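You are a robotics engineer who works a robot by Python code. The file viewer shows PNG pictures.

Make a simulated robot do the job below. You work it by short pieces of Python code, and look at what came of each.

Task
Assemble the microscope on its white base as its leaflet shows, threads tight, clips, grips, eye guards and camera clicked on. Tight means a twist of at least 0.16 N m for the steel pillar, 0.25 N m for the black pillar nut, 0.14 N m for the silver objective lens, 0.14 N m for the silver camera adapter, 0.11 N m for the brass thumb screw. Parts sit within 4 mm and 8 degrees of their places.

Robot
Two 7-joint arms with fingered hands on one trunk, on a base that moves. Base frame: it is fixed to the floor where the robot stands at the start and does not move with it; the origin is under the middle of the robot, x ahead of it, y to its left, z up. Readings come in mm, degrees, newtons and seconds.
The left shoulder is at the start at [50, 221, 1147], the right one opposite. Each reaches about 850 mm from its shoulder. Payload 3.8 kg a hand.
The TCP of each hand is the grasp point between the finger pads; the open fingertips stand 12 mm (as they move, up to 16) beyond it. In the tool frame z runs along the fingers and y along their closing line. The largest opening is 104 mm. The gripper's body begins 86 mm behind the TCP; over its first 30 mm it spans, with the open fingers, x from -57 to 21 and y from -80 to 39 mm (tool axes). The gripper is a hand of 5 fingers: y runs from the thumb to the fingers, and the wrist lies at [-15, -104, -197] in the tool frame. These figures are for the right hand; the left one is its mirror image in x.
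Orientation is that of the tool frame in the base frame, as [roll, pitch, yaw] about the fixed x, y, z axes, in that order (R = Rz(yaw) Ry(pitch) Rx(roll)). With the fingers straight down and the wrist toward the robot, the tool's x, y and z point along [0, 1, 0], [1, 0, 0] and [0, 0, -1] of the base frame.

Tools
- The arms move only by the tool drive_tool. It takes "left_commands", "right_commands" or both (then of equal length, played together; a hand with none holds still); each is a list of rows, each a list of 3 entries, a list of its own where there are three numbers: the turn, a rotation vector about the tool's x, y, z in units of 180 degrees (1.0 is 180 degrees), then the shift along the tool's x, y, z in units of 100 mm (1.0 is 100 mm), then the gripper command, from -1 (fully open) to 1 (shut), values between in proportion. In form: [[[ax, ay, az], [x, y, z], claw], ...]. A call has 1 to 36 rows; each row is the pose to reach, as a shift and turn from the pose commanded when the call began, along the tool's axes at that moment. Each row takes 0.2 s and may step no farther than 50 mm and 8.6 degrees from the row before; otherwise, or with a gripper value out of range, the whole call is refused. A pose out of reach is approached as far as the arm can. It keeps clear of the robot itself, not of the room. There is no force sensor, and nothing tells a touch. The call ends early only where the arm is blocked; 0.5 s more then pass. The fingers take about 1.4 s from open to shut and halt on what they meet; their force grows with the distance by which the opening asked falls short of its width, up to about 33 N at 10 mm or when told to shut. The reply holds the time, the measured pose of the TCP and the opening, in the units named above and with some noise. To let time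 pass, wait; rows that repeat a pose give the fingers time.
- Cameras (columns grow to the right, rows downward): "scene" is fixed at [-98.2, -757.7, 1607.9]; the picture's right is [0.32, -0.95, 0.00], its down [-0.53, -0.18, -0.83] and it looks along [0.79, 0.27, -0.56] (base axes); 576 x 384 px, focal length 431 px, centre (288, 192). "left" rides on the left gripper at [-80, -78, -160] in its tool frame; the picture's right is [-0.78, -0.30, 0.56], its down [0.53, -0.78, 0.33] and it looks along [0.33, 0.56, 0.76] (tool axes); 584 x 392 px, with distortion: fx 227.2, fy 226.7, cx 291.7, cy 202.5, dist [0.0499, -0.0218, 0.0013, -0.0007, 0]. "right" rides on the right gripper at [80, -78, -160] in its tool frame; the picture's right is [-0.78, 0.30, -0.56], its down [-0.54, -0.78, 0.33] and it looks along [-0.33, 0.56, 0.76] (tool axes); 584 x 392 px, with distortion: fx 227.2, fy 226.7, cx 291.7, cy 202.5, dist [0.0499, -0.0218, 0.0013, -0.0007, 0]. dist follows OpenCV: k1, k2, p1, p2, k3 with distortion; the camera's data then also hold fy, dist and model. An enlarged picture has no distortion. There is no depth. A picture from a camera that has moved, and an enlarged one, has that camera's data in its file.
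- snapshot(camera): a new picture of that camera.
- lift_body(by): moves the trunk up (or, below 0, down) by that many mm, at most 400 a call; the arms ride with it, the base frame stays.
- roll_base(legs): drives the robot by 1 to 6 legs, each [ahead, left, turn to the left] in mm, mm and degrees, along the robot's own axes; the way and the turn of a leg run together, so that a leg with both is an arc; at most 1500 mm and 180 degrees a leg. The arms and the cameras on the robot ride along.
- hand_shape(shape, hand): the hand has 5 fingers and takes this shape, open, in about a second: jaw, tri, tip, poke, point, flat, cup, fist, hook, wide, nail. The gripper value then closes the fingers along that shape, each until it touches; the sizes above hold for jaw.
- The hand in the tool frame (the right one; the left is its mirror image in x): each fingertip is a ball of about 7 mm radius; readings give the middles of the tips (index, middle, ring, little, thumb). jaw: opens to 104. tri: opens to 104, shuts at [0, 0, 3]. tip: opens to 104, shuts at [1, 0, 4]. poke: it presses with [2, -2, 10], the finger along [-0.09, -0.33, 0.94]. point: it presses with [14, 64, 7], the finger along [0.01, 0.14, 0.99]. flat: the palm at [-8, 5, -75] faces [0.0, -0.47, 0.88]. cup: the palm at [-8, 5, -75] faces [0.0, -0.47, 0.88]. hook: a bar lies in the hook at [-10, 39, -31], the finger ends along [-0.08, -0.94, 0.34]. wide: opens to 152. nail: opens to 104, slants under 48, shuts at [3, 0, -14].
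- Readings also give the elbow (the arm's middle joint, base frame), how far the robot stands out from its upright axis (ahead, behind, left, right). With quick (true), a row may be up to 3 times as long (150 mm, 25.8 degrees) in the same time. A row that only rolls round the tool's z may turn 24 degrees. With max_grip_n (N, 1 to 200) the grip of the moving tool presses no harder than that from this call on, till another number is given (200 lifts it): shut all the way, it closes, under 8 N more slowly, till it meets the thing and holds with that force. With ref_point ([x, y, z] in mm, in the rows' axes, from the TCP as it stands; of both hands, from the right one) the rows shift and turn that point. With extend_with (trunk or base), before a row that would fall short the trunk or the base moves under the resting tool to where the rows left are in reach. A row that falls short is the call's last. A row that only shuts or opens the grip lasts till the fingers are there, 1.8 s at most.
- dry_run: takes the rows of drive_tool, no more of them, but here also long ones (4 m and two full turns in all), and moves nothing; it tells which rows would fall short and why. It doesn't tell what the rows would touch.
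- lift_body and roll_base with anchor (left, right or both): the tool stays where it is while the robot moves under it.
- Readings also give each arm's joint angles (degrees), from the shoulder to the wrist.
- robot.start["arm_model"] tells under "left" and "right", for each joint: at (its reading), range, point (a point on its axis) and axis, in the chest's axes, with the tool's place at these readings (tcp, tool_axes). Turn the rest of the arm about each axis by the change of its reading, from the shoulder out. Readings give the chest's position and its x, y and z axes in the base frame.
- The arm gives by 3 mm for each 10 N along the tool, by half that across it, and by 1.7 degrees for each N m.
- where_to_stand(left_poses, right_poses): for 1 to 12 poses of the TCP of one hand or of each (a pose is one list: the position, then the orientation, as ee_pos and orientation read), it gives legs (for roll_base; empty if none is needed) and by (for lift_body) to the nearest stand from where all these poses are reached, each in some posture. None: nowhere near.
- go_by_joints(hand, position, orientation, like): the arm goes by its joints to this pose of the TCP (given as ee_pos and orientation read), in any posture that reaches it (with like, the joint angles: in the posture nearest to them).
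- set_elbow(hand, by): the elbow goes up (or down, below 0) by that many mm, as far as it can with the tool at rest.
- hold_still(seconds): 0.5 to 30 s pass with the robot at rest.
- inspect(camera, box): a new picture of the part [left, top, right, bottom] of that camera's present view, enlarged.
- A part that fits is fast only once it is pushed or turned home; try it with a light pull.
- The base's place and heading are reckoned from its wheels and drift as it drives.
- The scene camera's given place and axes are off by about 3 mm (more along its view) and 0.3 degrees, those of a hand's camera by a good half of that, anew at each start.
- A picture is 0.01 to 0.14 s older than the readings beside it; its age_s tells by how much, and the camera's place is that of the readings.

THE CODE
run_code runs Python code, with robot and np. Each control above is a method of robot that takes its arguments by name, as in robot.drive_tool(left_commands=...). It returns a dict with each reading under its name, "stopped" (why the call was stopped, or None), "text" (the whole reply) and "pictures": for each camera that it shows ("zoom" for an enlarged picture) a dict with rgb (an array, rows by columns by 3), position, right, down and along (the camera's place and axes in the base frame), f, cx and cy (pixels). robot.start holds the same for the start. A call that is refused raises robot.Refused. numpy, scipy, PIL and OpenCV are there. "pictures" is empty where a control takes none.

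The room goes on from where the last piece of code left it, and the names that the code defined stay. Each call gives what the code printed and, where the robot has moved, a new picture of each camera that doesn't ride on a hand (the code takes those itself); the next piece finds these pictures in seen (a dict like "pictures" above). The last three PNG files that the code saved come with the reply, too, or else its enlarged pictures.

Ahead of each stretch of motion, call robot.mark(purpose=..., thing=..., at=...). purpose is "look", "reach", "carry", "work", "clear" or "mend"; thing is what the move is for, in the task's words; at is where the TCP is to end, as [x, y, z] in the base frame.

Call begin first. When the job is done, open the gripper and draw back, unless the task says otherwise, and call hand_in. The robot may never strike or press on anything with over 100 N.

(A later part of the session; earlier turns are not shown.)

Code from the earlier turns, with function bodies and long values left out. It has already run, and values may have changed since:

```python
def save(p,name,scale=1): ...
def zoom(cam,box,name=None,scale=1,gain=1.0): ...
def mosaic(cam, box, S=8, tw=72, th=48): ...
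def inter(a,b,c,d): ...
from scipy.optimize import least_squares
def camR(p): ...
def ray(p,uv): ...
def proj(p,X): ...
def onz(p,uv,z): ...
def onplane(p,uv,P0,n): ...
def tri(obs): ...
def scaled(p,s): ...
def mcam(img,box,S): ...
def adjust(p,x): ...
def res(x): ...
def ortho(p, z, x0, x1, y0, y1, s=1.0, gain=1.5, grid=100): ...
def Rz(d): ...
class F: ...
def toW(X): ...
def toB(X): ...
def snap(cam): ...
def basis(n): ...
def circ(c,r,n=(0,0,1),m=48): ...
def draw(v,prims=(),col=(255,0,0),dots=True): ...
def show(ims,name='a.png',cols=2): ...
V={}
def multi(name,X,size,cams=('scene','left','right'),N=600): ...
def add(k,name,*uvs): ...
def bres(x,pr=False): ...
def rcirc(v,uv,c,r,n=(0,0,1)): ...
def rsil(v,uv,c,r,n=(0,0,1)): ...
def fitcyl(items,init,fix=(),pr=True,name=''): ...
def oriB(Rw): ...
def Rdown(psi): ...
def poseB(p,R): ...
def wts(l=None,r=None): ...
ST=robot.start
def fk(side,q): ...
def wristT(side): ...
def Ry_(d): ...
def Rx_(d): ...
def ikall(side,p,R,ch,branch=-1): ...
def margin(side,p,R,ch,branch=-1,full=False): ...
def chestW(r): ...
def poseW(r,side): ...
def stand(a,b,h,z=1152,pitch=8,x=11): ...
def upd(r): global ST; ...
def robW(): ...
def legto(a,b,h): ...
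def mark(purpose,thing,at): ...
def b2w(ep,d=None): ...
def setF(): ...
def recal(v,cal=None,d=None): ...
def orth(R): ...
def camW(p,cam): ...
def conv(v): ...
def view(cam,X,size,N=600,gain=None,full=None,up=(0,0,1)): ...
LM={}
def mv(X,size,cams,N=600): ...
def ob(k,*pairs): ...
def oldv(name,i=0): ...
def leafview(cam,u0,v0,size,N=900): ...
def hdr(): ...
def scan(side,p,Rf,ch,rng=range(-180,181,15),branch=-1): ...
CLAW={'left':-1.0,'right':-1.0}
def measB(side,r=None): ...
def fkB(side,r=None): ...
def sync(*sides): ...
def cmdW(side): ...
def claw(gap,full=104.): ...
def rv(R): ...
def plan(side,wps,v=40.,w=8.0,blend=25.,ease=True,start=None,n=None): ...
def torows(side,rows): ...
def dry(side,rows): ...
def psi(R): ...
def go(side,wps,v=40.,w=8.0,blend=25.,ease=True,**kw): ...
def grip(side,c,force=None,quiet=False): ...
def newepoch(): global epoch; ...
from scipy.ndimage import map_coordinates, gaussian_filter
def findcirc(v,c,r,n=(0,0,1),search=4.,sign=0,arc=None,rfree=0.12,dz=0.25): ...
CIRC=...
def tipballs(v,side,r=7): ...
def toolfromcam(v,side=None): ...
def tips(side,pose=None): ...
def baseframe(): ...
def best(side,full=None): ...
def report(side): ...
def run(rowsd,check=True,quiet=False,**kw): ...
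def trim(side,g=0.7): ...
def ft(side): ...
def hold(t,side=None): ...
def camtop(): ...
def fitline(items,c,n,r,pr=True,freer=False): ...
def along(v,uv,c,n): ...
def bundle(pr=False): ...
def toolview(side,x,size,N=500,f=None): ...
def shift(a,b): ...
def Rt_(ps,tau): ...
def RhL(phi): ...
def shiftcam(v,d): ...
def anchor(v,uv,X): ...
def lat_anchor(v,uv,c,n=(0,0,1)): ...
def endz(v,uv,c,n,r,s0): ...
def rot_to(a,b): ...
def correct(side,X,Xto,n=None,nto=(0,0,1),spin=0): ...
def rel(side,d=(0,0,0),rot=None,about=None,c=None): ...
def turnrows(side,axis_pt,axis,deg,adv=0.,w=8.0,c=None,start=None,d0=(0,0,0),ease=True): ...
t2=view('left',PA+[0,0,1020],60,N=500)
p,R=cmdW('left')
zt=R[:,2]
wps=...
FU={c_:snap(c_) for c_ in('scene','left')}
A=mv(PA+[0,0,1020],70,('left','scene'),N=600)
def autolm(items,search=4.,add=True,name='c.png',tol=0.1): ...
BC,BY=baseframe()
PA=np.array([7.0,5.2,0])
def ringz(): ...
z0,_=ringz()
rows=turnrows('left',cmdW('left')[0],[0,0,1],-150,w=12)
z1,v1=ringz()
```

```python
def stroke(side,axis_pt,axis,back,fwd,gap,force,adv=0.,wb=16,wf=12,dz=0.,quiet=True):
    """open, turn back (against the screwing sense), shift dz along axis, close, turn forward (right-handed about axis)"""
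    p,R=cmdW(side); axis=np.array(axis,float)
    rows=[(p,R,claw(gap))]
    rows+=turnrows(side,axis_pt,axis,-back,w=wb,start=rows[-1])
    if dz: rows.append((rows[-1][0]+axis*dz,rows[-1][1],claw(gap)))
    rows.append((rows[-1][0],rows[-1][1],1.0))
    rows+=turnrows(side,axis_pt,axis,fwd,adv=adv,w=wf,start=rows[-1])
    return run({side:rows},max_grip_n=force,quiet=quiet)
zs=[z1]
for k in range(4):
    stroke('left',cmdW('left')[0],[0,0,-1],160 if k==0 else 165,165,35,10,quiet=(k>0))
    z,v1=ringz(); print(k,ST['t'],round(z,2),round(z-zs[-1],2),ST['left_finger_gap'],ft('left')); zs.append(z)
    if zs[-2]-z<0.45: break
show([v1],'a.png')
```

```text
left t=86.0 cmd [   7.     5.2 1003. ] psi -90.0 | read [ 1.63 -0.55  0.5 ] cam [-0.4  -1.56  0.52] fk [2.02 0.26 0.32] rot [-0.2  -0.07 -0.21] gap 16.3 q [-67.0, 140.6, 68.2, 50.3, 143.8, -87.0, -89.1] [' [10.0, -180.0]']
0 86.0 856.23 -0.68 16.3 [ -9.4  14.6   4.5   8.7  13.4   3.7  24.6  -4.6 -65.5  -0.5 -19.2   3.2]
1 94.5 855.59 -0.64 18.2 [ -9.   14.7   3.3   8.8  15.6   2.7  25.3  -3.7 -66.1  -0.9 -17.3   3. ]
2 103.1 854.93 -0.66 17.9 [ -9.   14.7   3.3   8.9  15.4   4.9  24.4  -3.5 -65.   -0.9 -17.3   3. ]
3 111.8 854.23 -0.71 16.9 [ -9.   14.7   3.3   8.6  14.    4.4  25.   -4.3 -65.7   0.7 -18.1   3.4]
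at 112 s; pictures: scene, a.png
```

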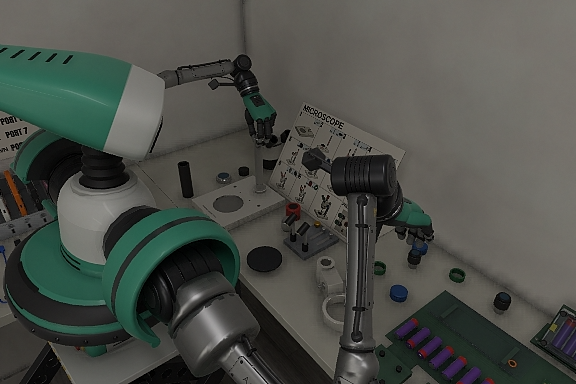

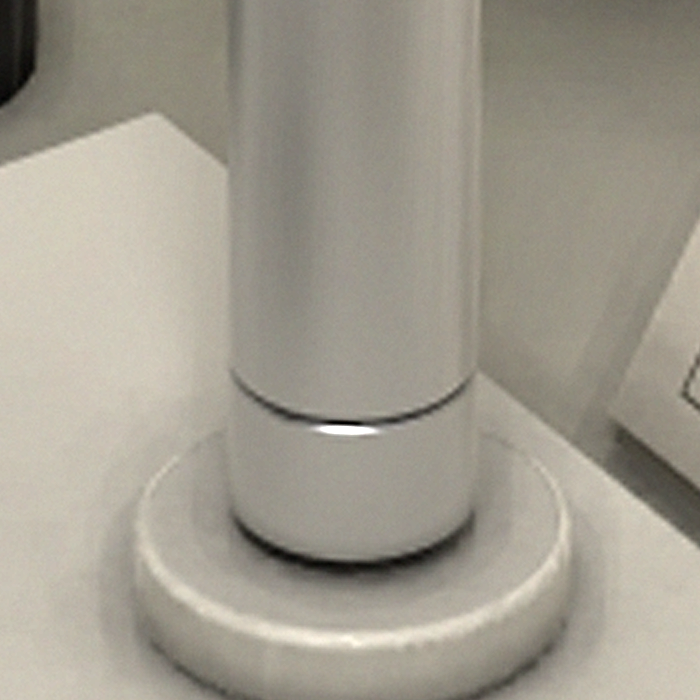

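```python
for k in range(7):
    stroke('left',cmdW('left')[0],[0,0,-1],165,165,35,10,dz=(3 if k==0 else 0),adv=0.5)
    z,v1=ringz(); print(k,ST['t'],round(z,2),round(z-zs[-1],2),ST['left_finger_gap'],ft('left')); zs.append(z)
    if zs[-2]-z<0.5: break
report('left')
FU={c_:snap(c_) for c_ in('scene','left')}; autolm([('scene','lampL'),('scene','lampR')],add=False,name=None)
show([v1,view('left',PA+[0,0,1000],70,N=700)],'a.png')
```

```text
0 120.5 853.55 -0.68 17.1 [ -9.   14.7   3.3   7.8  15.1   4.4  24.7  -4.  -64.5   0.7 -18.1   3.4]
1 128.7 852.88 -0.67 17.4 [ -9.1  13.4   3.4   8.7  14.5   3.9  25.6  -4.7 -65.7   0.9 -19.2   2.8]
2 136.9 852.2 -0.68 18.2 [ -9.   14.5   3.4   9.4  14.9   4.6  25.3  -3.6 -64.3  -0.5 -16.8   2.8]
3 145.6 851.66 -0.54 16.6 [ -8.8  14.5   4.2   9.4  14.5   3.6  24.4  -4.8 -66.9  -4.3 -16.8   3.1]
4 154.1 851.73 0.07 6.2 [ -8.2   6.7   3.3   9.2  11.3   4.2  24.4  -4.8 -66.9 -13.3  -1.1  -0.9]
left t=154.1 cmd [  7.    5.2 997.5] psi -90.0 | read [-2.95 -4.68 -0.4 ] cam [-5.91 -5.42  0.01] fk [-3.51 -4.18 -0.33] rot [-0.14 -0.45 -0.16] gap 6.2 q [-66.9, 139.5, 68.0, 52.8, 143.5, -85.4, -88.8] [' [10.0, -180.0]']
scene lampL d [-0.18 -0.48  0.  ] r 5.30 e 0.04 
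scene lampR d [ 0.   -0.28  0.  ] r 5.33 e 0.04
at 154 s; pictures: scene, a.png
```

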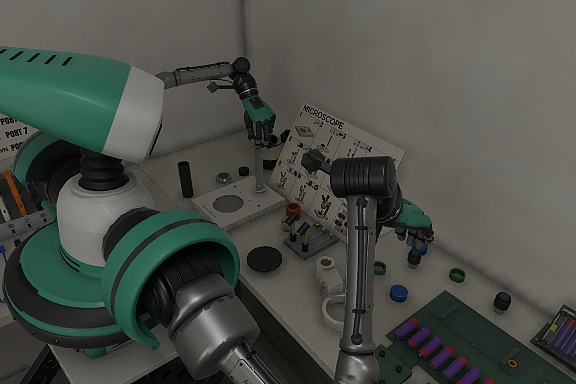

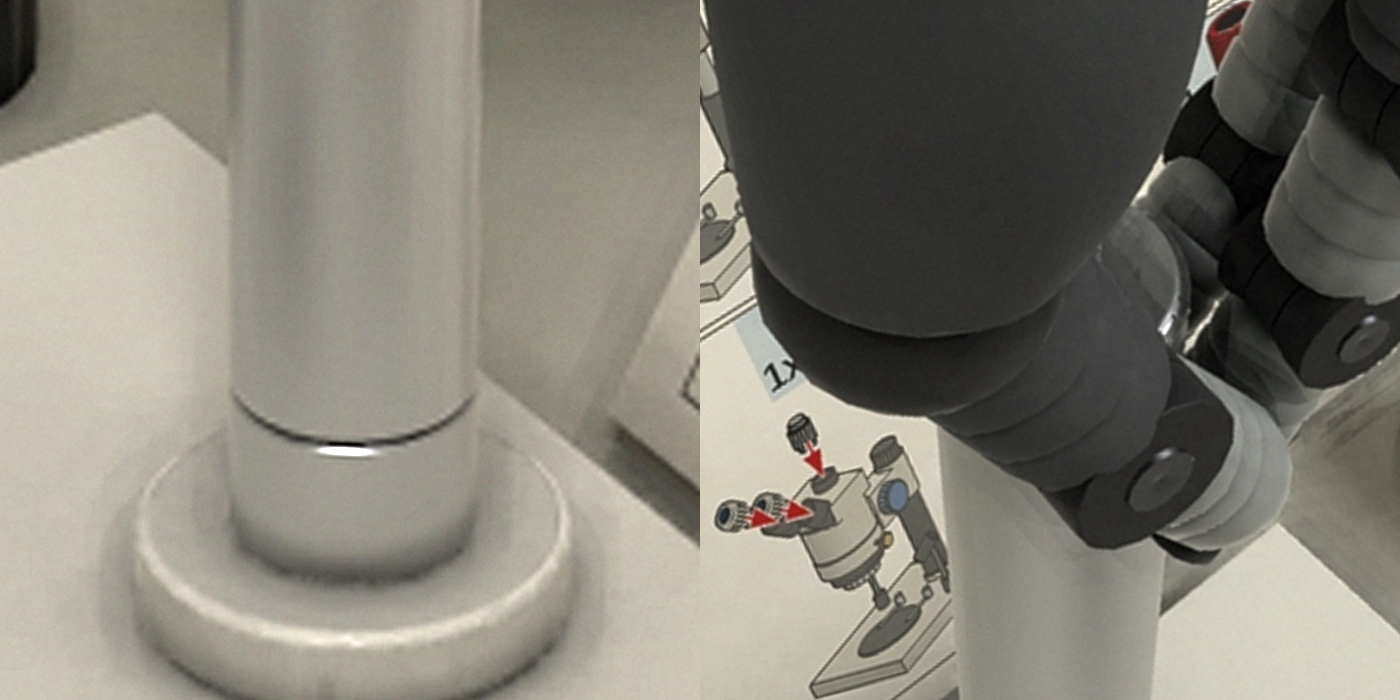

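```python
def roterr(side):
    p,R=poseW(ST,side); pk,Rk=toolfromcam(snap(side)); Rf=Rz(F.TH).T@fkB(side)[1]; Rc=cmdW(side)[1]
    return np.array([rv(X@Rc.T) for X in(R,Rk,Rf)])
p,R=cmdW('left'); rows=[(p,R,claw(38))]; rows+=turnrows('left',p,[0,0,-1],-75,w=14,start=rows[-1]); run({'left':rows},max_grip_n=20); print(roterr('left')[:,2])
grip('left',1,20); print(ft('left'),roterr('left')[:,2])
for k in range(3):
    run({'left':turnrows('left',p,[0,0,-1],10,w=5)}); print(ft('left'),roterr('left')[:,2])
grip('left',claw(38)); print(roterr('left')[:,2],ringz()[0])
```

```text
left t=156.8 cmd [  7.    5.2 997.5] psi -15.0 | read [-1.67 -0.1  -1.4 ] cam [-1.02 -1.44 -2.58] fk [ 0.33 -0.73 -1.53] rot [-0.15 -0.12 -0.2 ] gap 39.0 q [-36.8, 127.5, 37.5, 96.3, 107.9, -38.0, 11.4] [' [80.0, -100.0]']
[-0.18 -0.22 -0.1 ]
left t=158.5 cmd [  7.    5.2 997.5] psi -15.0 | read [-1.23 -0.41 -0.9 ] cam [-0.43 -0.54 -0.87] fk [ 0.87 -1.06 -0.69] rot [-0.08 -0.22 -0.26] gap 17.4 q [-36.8, 127.6, 37.6, 96.2, 108.0, -38.1, 11.2] [' [80.0, -100.0]']
[ -9.2  14.    4.3   8.7  15.4   4.   25.4  -7.7 -59.6  -0.1 -16.2   2.9] [-0.28 -0.24 -0.25]
left t=159.6 cmd [  7.    5.2 997.5] psi -25.0 | read [ 0.36 -0.08 -1.6 ] cam [-0.43 -0.85 -1.55] fk [ 1.04 -0.48 -1.2 ] rot [ 0.02 -0.02  0.22] gap 16.3 q [-41.8, 125.5, 43.5, 92.4, 115.8, -41.2, -6.3] [' [70.0, -110.0]']
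[ -8.   15.1   3.7  10.1  13.4   2.2  25.1  -3.6 -64.7  -2.8 -16.1   3.7] [0.22 0.23 0.22]
left t=160.7 cmd [  7.    5.2 997.5] psi -35.0 | read [ 0.83  0.12 -1.5 ] cam [ 0.9   0.19 -1.26] fk [ 1.51 -0.59 -0.91] rot [0.19 0.15 0.34] gap 16.3 q [-46.9, 124.9, 49.3, 87.8, 123.4, -45.8, -22.9] [' [60.0, -120.0]']
[ -8.   15.1   3.7   9.   14.    3.2  24.7  -4.2 -65.8  -2.7 -16.6   2.4] [0.32 0.35 0.28]
left t=161.9 cmd [  7.    5.2 997.5] psi -45.0 | read [ 0.38 -0.3  -1.2 ] cam [-0.16 -0.35 -1.19] fk [ 1.09 -0.64 -1.03] rot [ 0.3  -0.01  0.37] gap 15.6 q [-51.6, 125.3, 54.3, 82.9, 129.8, -51.2, -37.7] [' [50.0, -130.0]']
[-10.1  13.2   4.3   9.4  14.4   2.1  24.7  -4.2 -65.8  -3.1 -16.1   3.3] [0.32 0.42 0.43]
left t=163.6 cmd [  7.    5.2 997.5] psi -45.0 | read [ 0.63 -0.13  0.8 ] cam [ 1.15 -1.09 -0.3 ] fk [ 1.81 -0.66  0.02] rot [0.34 0.   0.01] gap 37.7 q [-51.7, 125.5, 54.5, 82.5, 130.1, -51.6, -38.3] [' [50.0, -130.0]']
[ 0.02 -0.01 -0.02] 851.7932683689332
at 164 s; pictures: scene, 481_zoom.png
```

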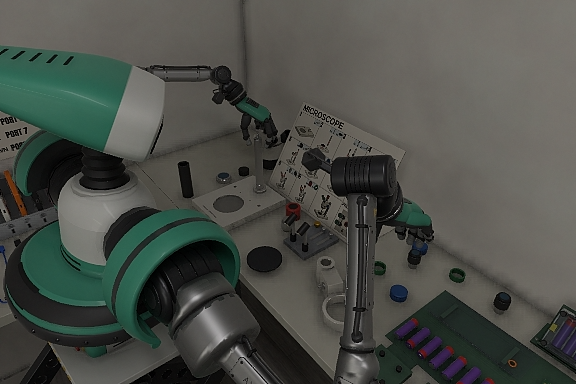

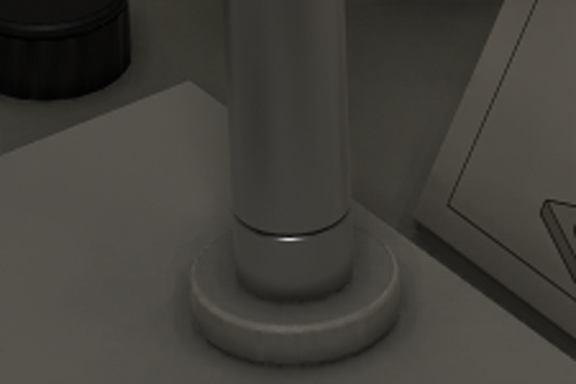

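```python
def rc(v): return recal(v)
s,r=[recal(conv(v)) for v in V['plate']]
pl=fitcyl([(s,(91,415),None,'r'),(s,(673,415),None,'r'),(r,(109,415),None,'r'),(r,(689,415),None,'r'),(s,(382,216),'zt','r'),(r,(399,208),'zt','r'),(s,(382,612),'zt','r'),(r,(399,624),'zt','r'),(s,(382,640),'zb','r'),(r,(399,650),'zb','r')],dict(a=-162,b=-260,zt=819,zb=813,r=46),name='plate')
FU['scene']=snap('scene'); v=view('scene',[-110,4.5,825],120,N=700,full=FU['scene']); SC,rr,e=findcirc(v,[-110,4.5,825.1],47.3,search=4,sign=1,rfree=.03); print('stage',SC,rr,e)
PL=np.array([pl['a'],pl['b'],0])
rows=plan('left',[(PA+[0,0,1055],None,claw(70)),(PL+[40,70,990],Rdown(-55),-1),(PL+[0,0,865],Rdown(-60),-1)],v=[25,40,30],blend=30); print(dry('left',rows)[:200])
mark('reach','stage plate',PL+[0,0,820])
run({'left':rows}); print('elbow',toW(ST['left_elbow']))
FU={c_:snap(c_) for c_ in('scene','left')}
A=mv(PL+[0,0,819],140,('left','scene'),N=700); show([draw(x,[circ(PL+[0,0,pl['zt']],pl['r'])]) for x in A]+[draw(v,[circ(SC,rr)])],'a.png')
```

```text
plate {'a': -162.2, 'b': -260.5, 'zt': 819.6, 'zb': 813.5, 'r': 47.1} rms 0.19
stage [-112.45    3.03  825.1 ] 47.56729383006023 0.12878713047949392
every row is in reach
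left fingertips at the last pose, as now bent (base frame): [[684.0, -448.0, 860.0], [702.0, -449.0, 860.0], [720.0, -417.0, 921.0], [732.0, -417.0, 928.0], [697.0, -396.0, 861.0
left t=167.1 cmd [-162.16 -260.54  865.  ] psi -60.0 | read [ 0.81  2.31 -0.3 ] cam [ 0.35 -0.72  0.2 ] fk [ 0.04  1.65 -0.67] rot [ 0.21  0.11 -0.18] gap 98.9 q [-53.7, 143.8, 45.2, 124.3, 75.3, -20.7, 28.1] [' [0.0, 0.0]']
elbow [-313.41   88.95 1244.8 ]
at 167 s; pictures: scene, a.png
```

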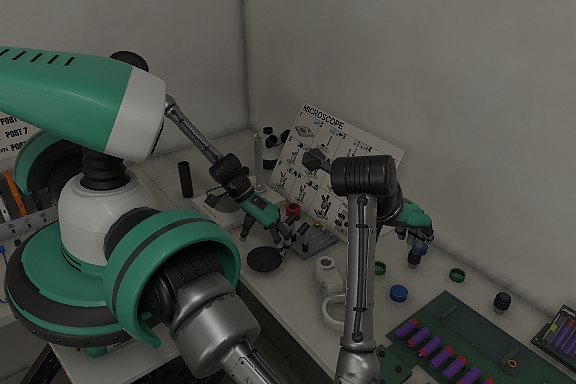

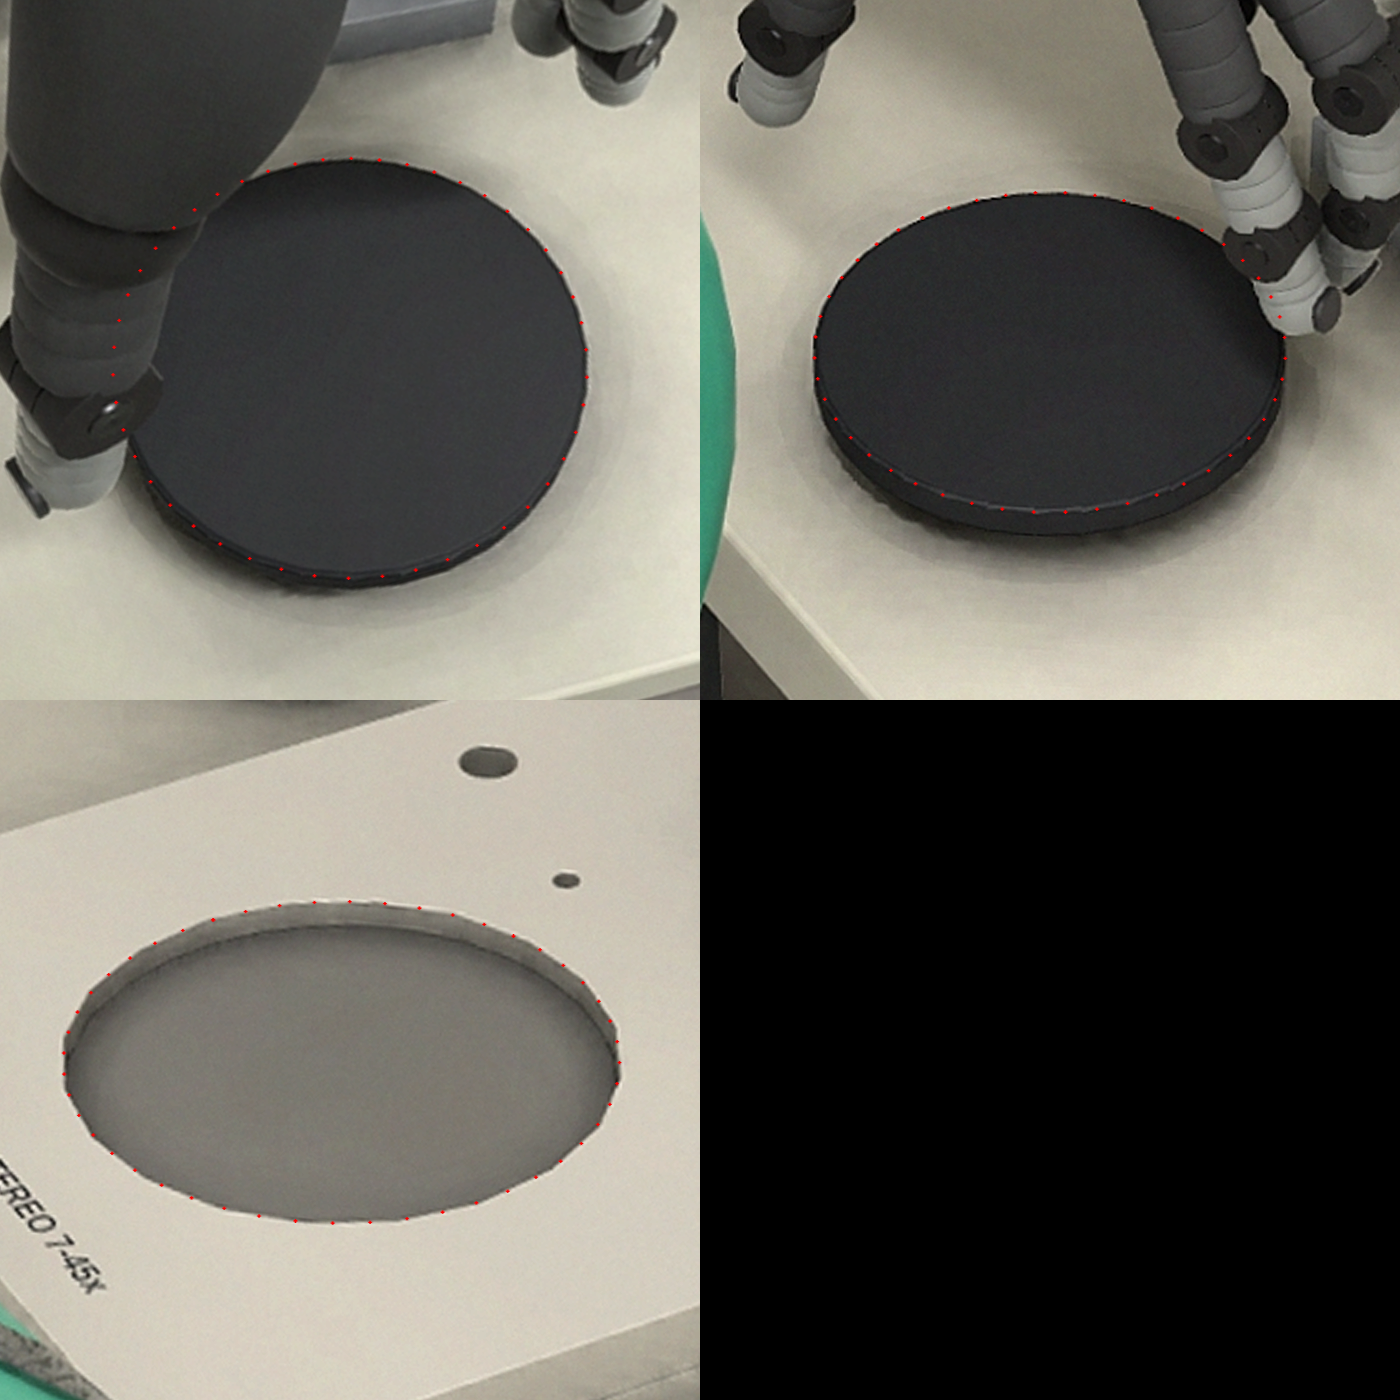

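```python
print(trim('left',0.6))
go('left',[(PL+[0,0,818.7],Rdown(-60))],v=14); print(ft('left'))
grip('left',1,10); print(ft('left'))
go('left',[(PL+[0,0,828],Rdown(-60))],v=5); print(ft('left'))
FU={c_:snap(c_) for c_ in('scene','left')}
A=mv(PL+[0,0,825],130,('left','scene'),N=800); show([draw(x,[circ(PL+[0,0,829],pl['r'])]) for x in A],'a.png')
```

```text
[ 0.24  0.65 -0.15]
left t=168.4 cmd [-162.16 -260.54  818.7 ] psi -60.0 | read [ 1.17  0.51 -1.  ] cam [-1.4   0.93 -0.49] fk [-0.49  0.5  -1.44] rot [ 0.23  0.13 -0.19] gap 98.9 q [-63.3, 144.2, 46.3, 121.1, 61.4, -20.6, 35.7] [' [0.0, -30.0]']
[ -9.2  58.1   3.1   7.5  58.4   3.8  25.5  -7.2 -55.    0.  -60.2   2.2]
left t=169.3 cmd [-162.16 -260.54  818.7 ] psi -60.0 | read [ 1.08  0.45 -0.9 ] cam [-1.45  0.9  -0.37] fk [ 0.1   1.24 -1.46] rot [ 0.23  0.12 -0.18] gap 88.6 q [-63.3, 144.1, 46.3, 121.1, 61.3, -20.7, 35.7] [' [0.0, -30.0]']
[ -9.1  53.2   5.    9.1  54.3   4.   25.5  -7.2 -55.    0.  -51.9   2.9]
left t=170.4 cmd [-162.16 -260.54  828.  ] psi -60.0 | read [ 0.36  2.62 -0.4 ] cam [ 1.05  0.12 -1.78] fk [-0.23  0.69 -1.65] rot [ 0.24  0.15 -0.17] gap 88.6 q [-61.2, 144.3, 45.8, 121.8, 63.8, -20.4, 34.7] [' [0.0, -30.0]']
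[ -9.5  51.6   4.    8.9  53.1   4.4  24.4  -7.1 -63.7   0.1 -50.2   3.2]
at 170 s; pictures: scene, a.png
```

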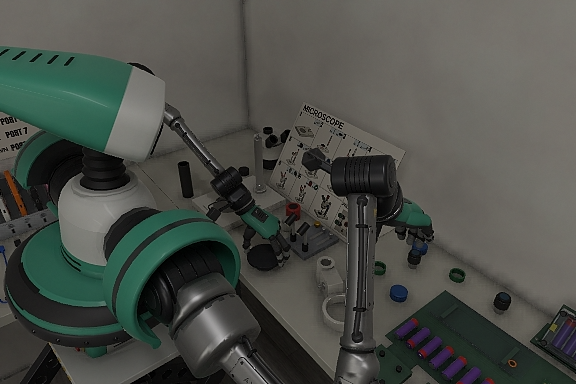

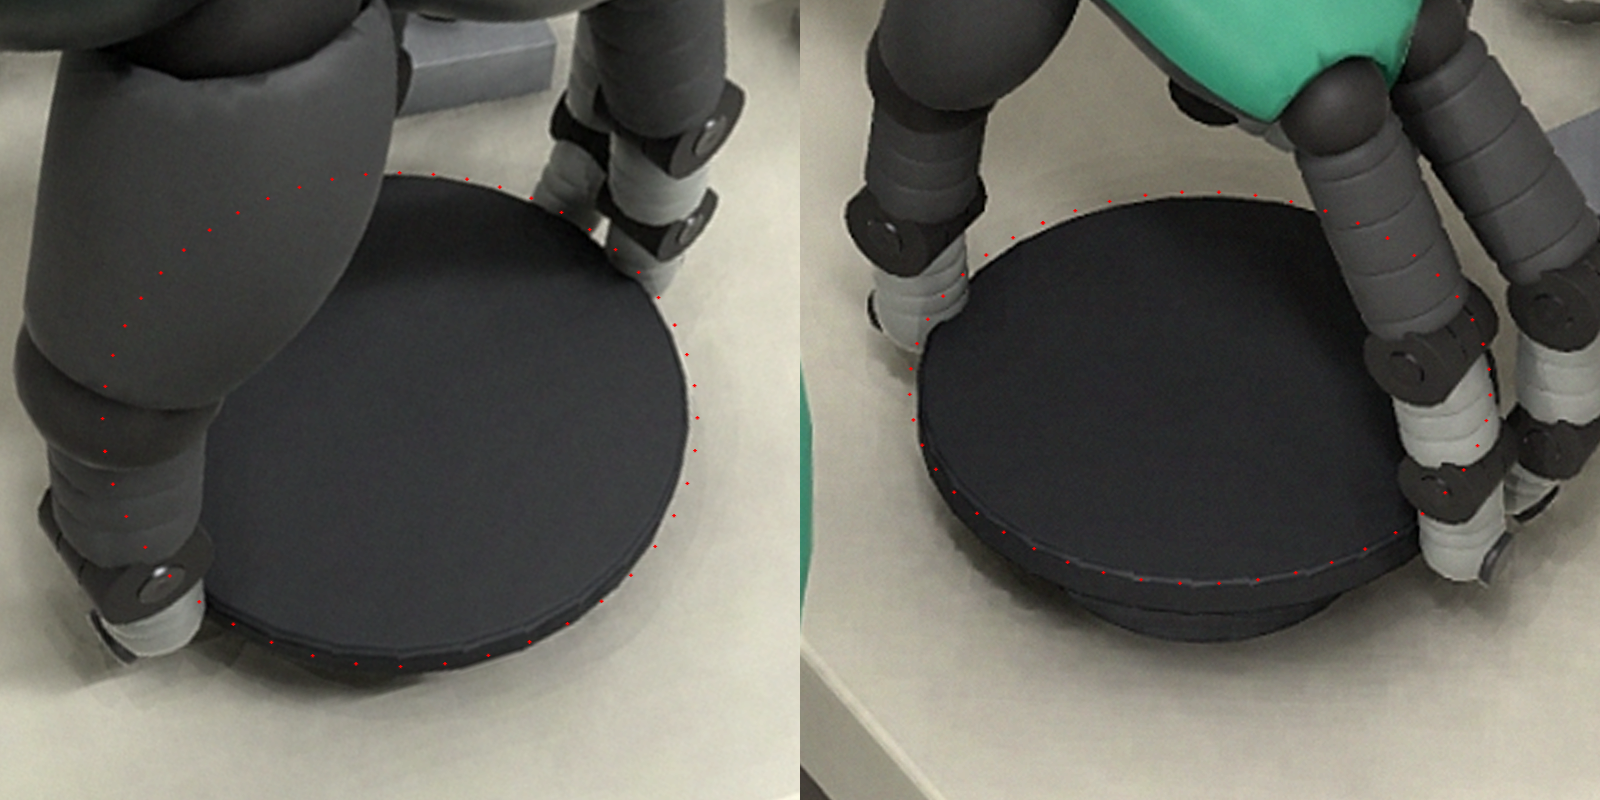

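```python
SC=np.array([-112.4,3.4,0])
mark('carry','stage plate',SC+[0,0,836])
go('left',[(PL+[0,0,862],Rdown(-60)),(SC+[0,0,862],Rdown(-60)),(SC+[0,0,839],Rdown(-60))],v=[14,28,8],blend=20); print(ft('left'))
FU={c_:snap(c_) for c_ in('scene','left')}
A=mv(SC+[0,0,832],130,('left','scene'),N=900); show([draw(x,[circ(SC+[0,0,840],pl['r']),circ(SC+[0,0,825.1],47.6)]) for x in A],'a.png')
```

```text
left t=174.1 cmd [-112.4    3.4  839. ] psi -60.0 | read [ 0.55  1.12 -1.4 ] cam [-0.32 -0.75 -1.13] fk [-0.77  0.28 -0.19] rot [-0.    0.05 -0.11] gap 86.5 q [-55.1, 111.6, 38.3, 102.1, 131.6, -37.8, -62.4] [' [100.0, -20.0]']
[ -8.4  52.7   4.1   8.9  53.1   4.4  25.3  -4.1 -65.8   0.1 -50.2   3.2]
at 174 s; pictures: scene, a.png
```

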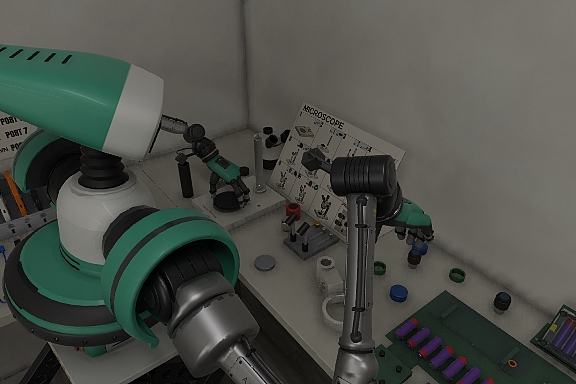

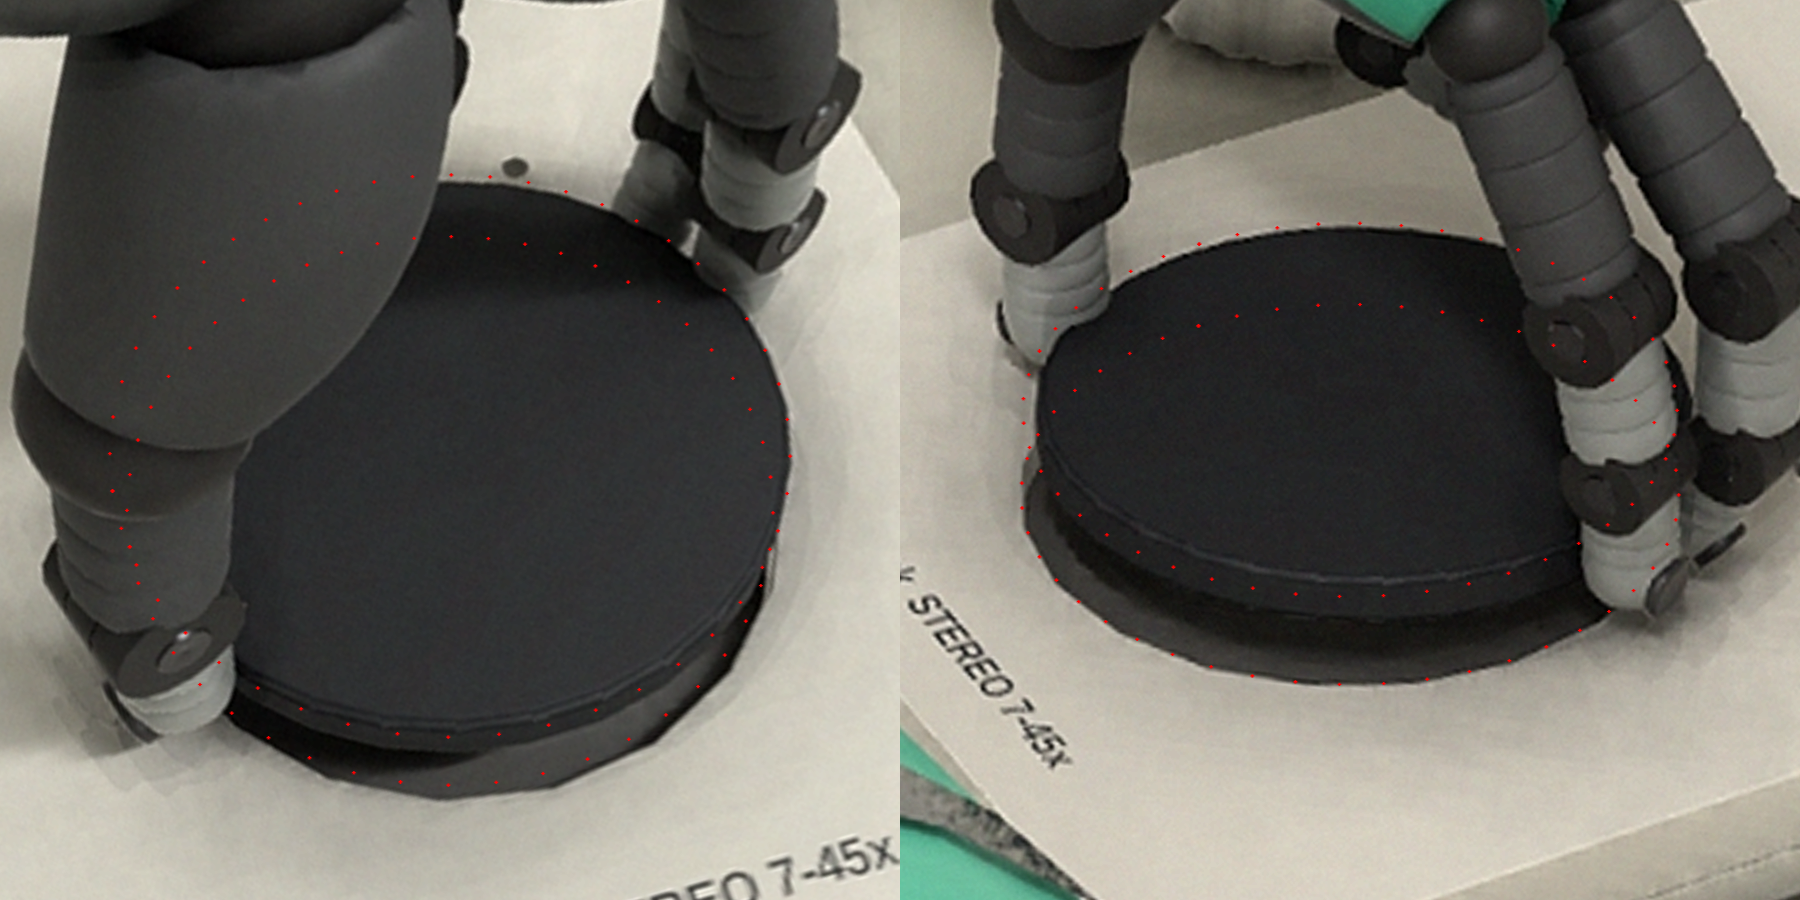

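```python
def fitcirc3(items,c0,n0,r,fixn=False,pr=True):
    c0=np.array(c0,float); n0=np.array(n0,float)/np.linalg.norm(n0); e1,e2=basis(n0)
    def un(x): n=n0+(0 if fixn else x[3]*e1+x[4]*e2); return c0+x[:3],n/np.linalg.norm(n)
    def f(x):
        c,n=un(x); o=[]
        for it in items:
            v,uv=it[:2]; dz=it[2] if len(it)>2 else 0; rr=it[3] if len(it)>3 else r
            if dz is None: o.append(rsil(v,uv,c,rr,n))
            elif rr==0: X=c+n*dz; o+=list((proj(v,X)-np.array(uv))*np.linalg.norm(X-v['position'])/v['f'])
            else: o.append(rcirc(v,uv,c+n*dz,rr,n))
        return np.r_[o,x*[.01,.01,.01,1,1]]
    s=least_squares(f,np.zeros(5),diff_step=None,x_scale=[1,1,1,.02,.02],jac='3-point'); c,n=un(s.x)
    if pr: print('circle',c,np.round(n,3),'res',s.fun[:-5])
    return c,n
l=shiftcam(A[0],anchor(A[0],(515,167),LM['clipR'])); s=A[1]; print(l['position']-A[0]['position'])
print('recess res',[round(rcirc(l,uv,SC+[0,0,825.1],47.6),2) for uv in[(445,798),(555,788),(330,779),(650,745),(728,672)]])
c,n=fitcirc3([(l,u) for u in[(440,181),(520,187),(600,207),(680,247),(745,315),(786,420),(789,455),(440,723),(560,714),(660,675),(740,597)]]+[(s,u) for u in[(450,227),(300,248),(220,285),(600,243),(136,410),(450,584),(300,560),(600,574)]]+[(s,(450,618),-6),(s,(300,592),-6)],SC+[0,0,840],[0,0,1],47.1)
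```

```text
[1.05 0.44 0.87]
recess res [np.float64(0.58), np.float64(1.04), np.float64(0.89), np.float64(0.82), np.float64(0.54)]
circle [-110.35    3.43  839.89] [0.03 0.01 1.  ] res [-0.06 -0.28 -0.13  0.23 -0.12 -0.33 -0.2  -0.67  0.22  0.86  0.2  -0.01 -0.06 -0.46  0.46 -0.03 -0.22  0.12  0.3  -0.42 -0.35]
at 174 s; pictures: none, as the robot has not moved
```

```python
go('left',[correct('left',c,[-112.7,3.4,837.0],n)],v=2,w=1)
FU={c_:snap(c_) for c_ in('scene','left')}
A=mv(SC+[0,0,832],130,('left','scene'),N=700); im=[draw(x,[circ(SC+[0,0,837],pl['r']),circ(SC+[0,0,825.1],47.6)]) for x in A]
show(im,'a.png')
```

```text
left t=175.4 cmd [-114.72    3.39  836.05] psi -60.0 | read [ 1.24  0.17 -1.95] cam [ 2.45  0.06 -2.6 ] fk [ 1.44  0.31 -1.09] rot [0.25 0.14 0.04] gap 86.4 q [-54.5, 110.7, 37.3, 103.8, 129.1, -35.3, -61.8] [' [120.0, -20.0]']
at 175 s; pictures: scene, a.png
```

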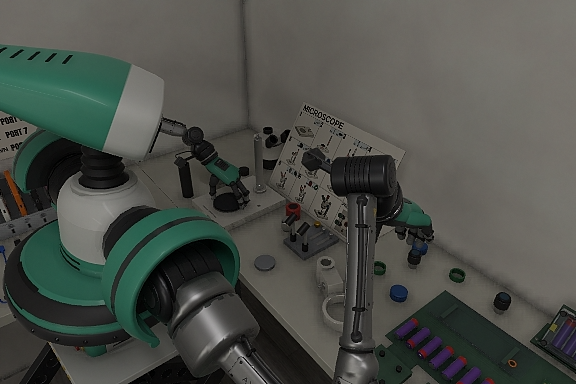

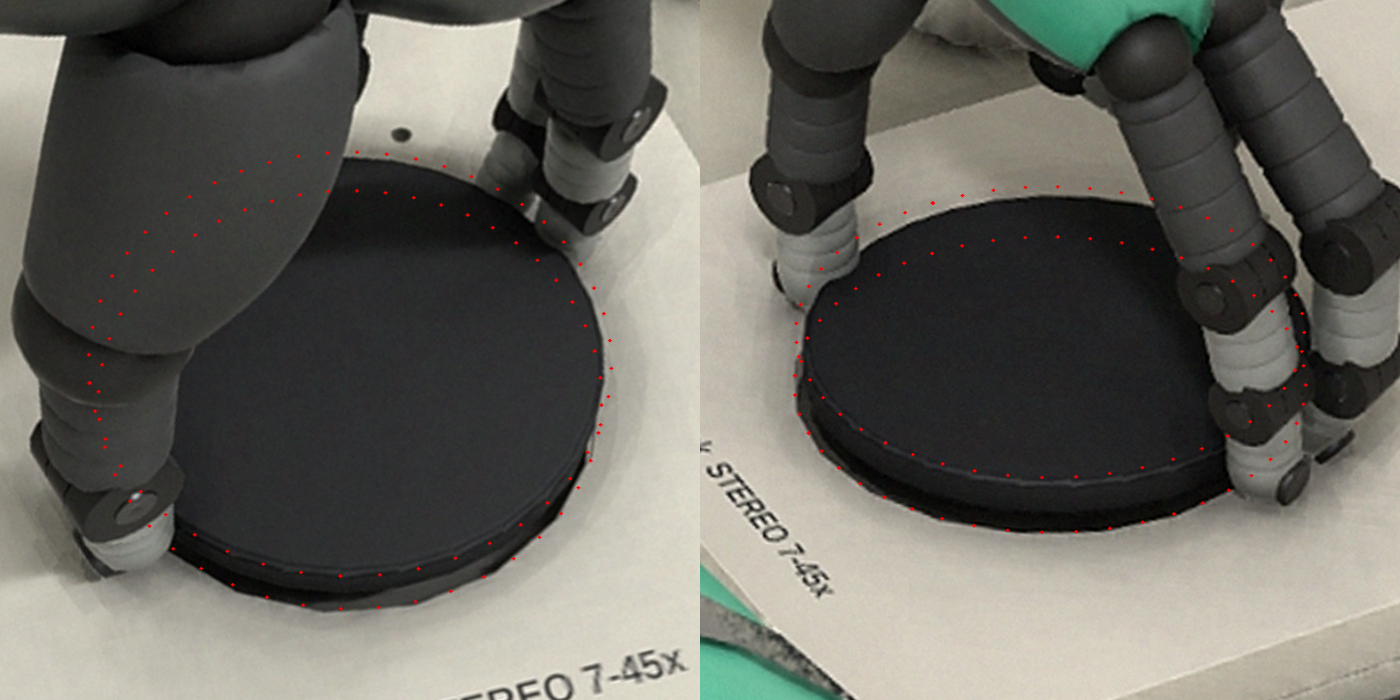

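```python
go('left',[rel('left',[-1.3,0,-1.2])],v=2,ease=False)
v=view('scene',SC+[0,0,832],130,N=700); im=[draw(v,[circ(SC+[0,0,834],pl['r']),circ(SC+[0,0,825.1],47.6)])]
mark('clear','stage plate',SC+[0,0,870])
grip('left',-1)
FU={c_:snap(c_) for c_ in('scene','left')}
A=mv(SC+[0,0,828],130,('left','scene'),N=700); im+=[draw(x,[circ(SC+[0,0,825.1],47.6)]) for x in A]
show(im,'a.png')
```

```text
left t=175.9 cmd [-116.02    3.39  834.85] psi -60.0 | read [ 0.51 -0.21 -0.95] cam [ 0.18 -0.24  0.18] fk [ 0.54  0.36 -0.14] rot [0.17 0.08 0.05] gap 87.6 q [-54.2, 110.3, 37.0, 104.2, 128.8, -35.3, -61.7] [' [140.0, -20.0]']
left t=181.1 cmd [-116.02    3.39  834.85] psi -60.0 | read [-0.48  4.53 -0.05] cam [ 0.29  3.35 -0.68] fk [1.37 4.76 0.51] rot [ 0.05 -0.11  0.42] gap 95.5 q [-54.2, 109.8, 37.0, 104.1, 128.7, -35.2, -61.8] [' [140.0, -20.0]']
at 184 s; pictures: scene, a.png
```

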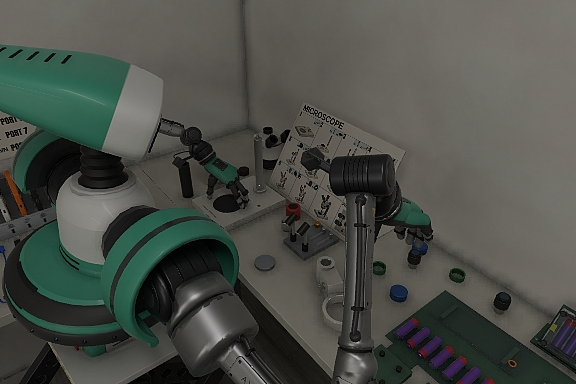

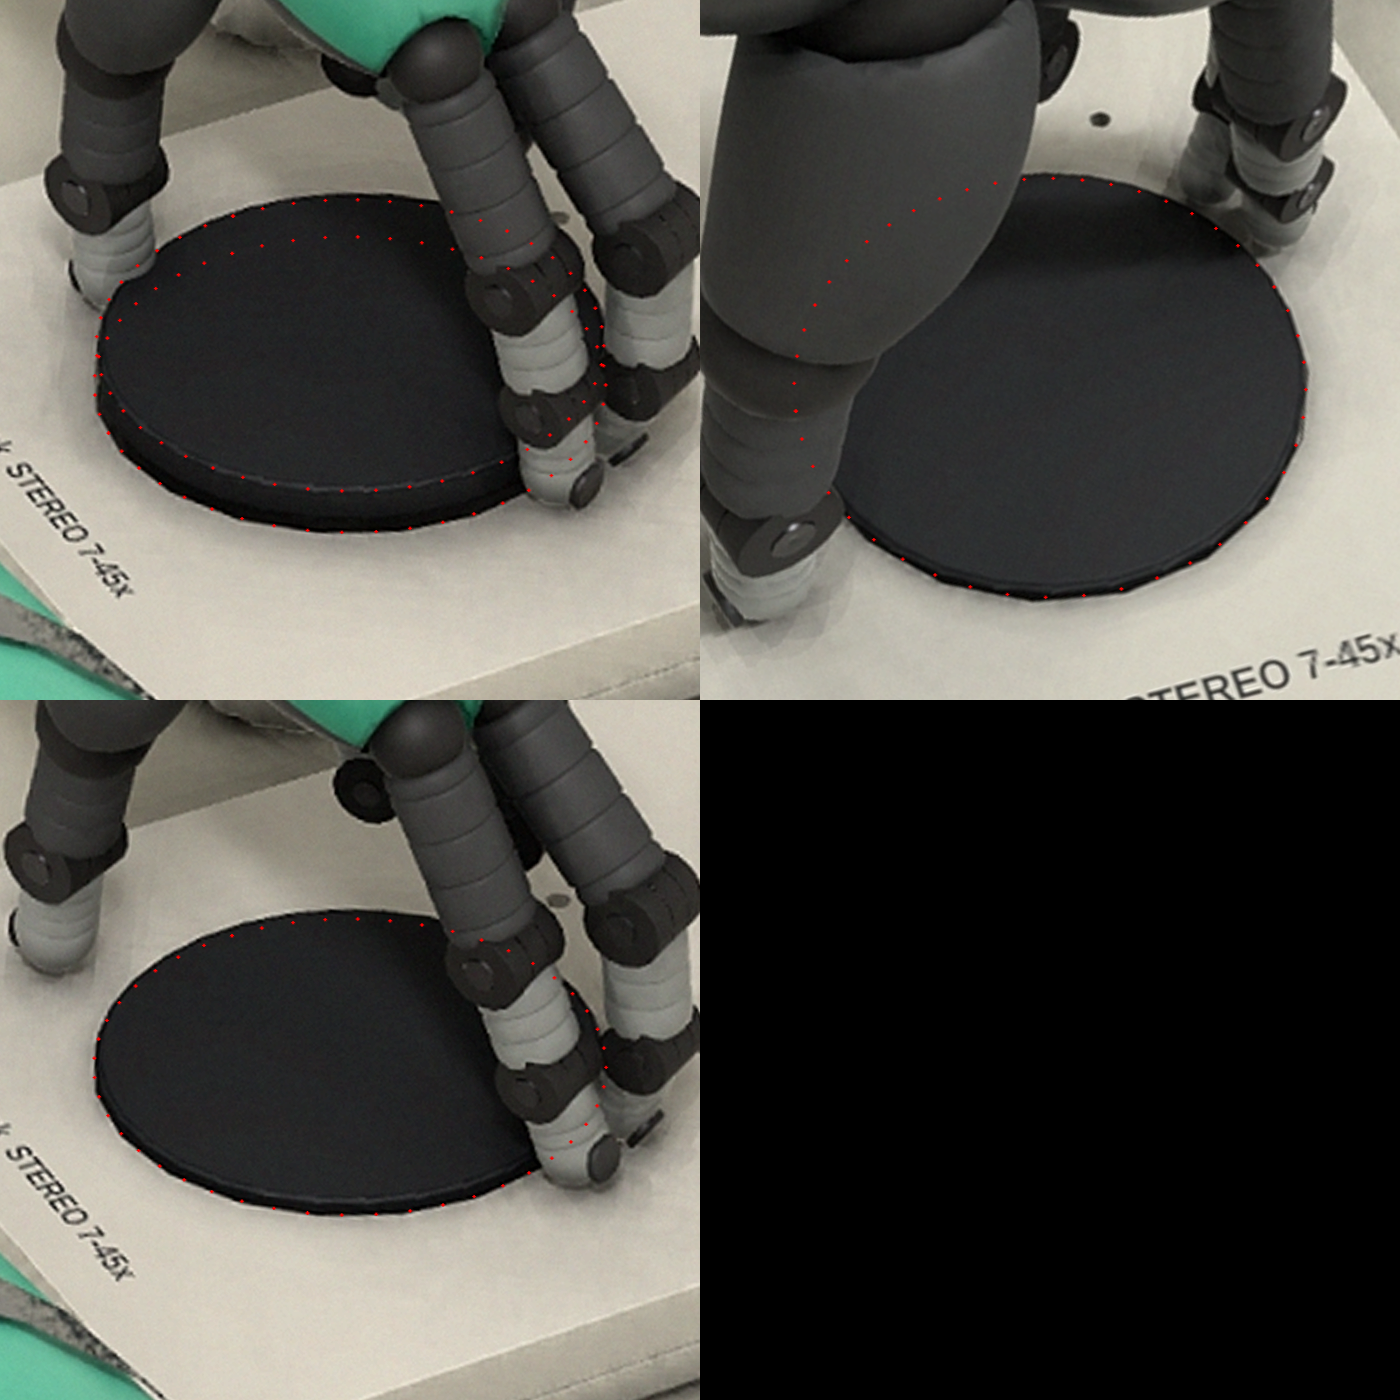

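```python
print(ST['robot x, y, heading'],ST['chest position'],ST['right_ee_pos'])
go('left',[rel('left',[0,0,60])],v=20)
print(ST['robot x, y, heading'],ST['chest position'],ST['right_ee_pos'])
FU={c_:snap(c_) for c_ in('scene','left','right')}
autolm([('scene','lampL'),('scene','lampR'),('left','clipR'),('left','lampR'),('left','cam'),('right','eye1')],add=False)
A=mv(SC+[0,0,828],120,('left','scene'),N=900); show([draw(x,[circ(SC+[0,0,827],47.1)]) for x in A],'a.png')
```

```text
[338.2, -253.6, -27.8] [347.9, -255.5, 1156.2] [455.4, -733.8, 1134.1]
left t=187.5 cmd [-116.02    3.39  894.85] psi -60.0 | read [-1.29  0.51 -1.65] cam [-0.73 -0.31 -0.98] fk [-0.01 -0.57  0.5 ] rot [0.11 0.05 0.05] gap 95.6 q [-43.9, 106.8, 36.6, 107.7, 125.1, -43.4, -54.6] [' [150.0, -190.0]']
[338.2, -253.6, -27.8] [347.3, -257.0, 1156.2] [455.1, -735.1, 1133.3]
scene lampL d [-0.26 -0.75  0.  ] r 5.12 e 0.11 BAD
scene lampR d [ 0.78 -0.61  0.  ] r 5.34 e 0.03 
left clipR d [-0.07  0.61  0.  ] r 2.37 e 0.04 
left lampR d [0.28 0.62 0.  ] r 5.36 e 0.05 
left cam d [-0.16  0.65  0.  ] r 14.99 e 0.02 
right eye1 d [-0.41 -0.28  0.  ] r 9.88 e 0.03
at 195 s; pictures: scene, c.png, a.png
```

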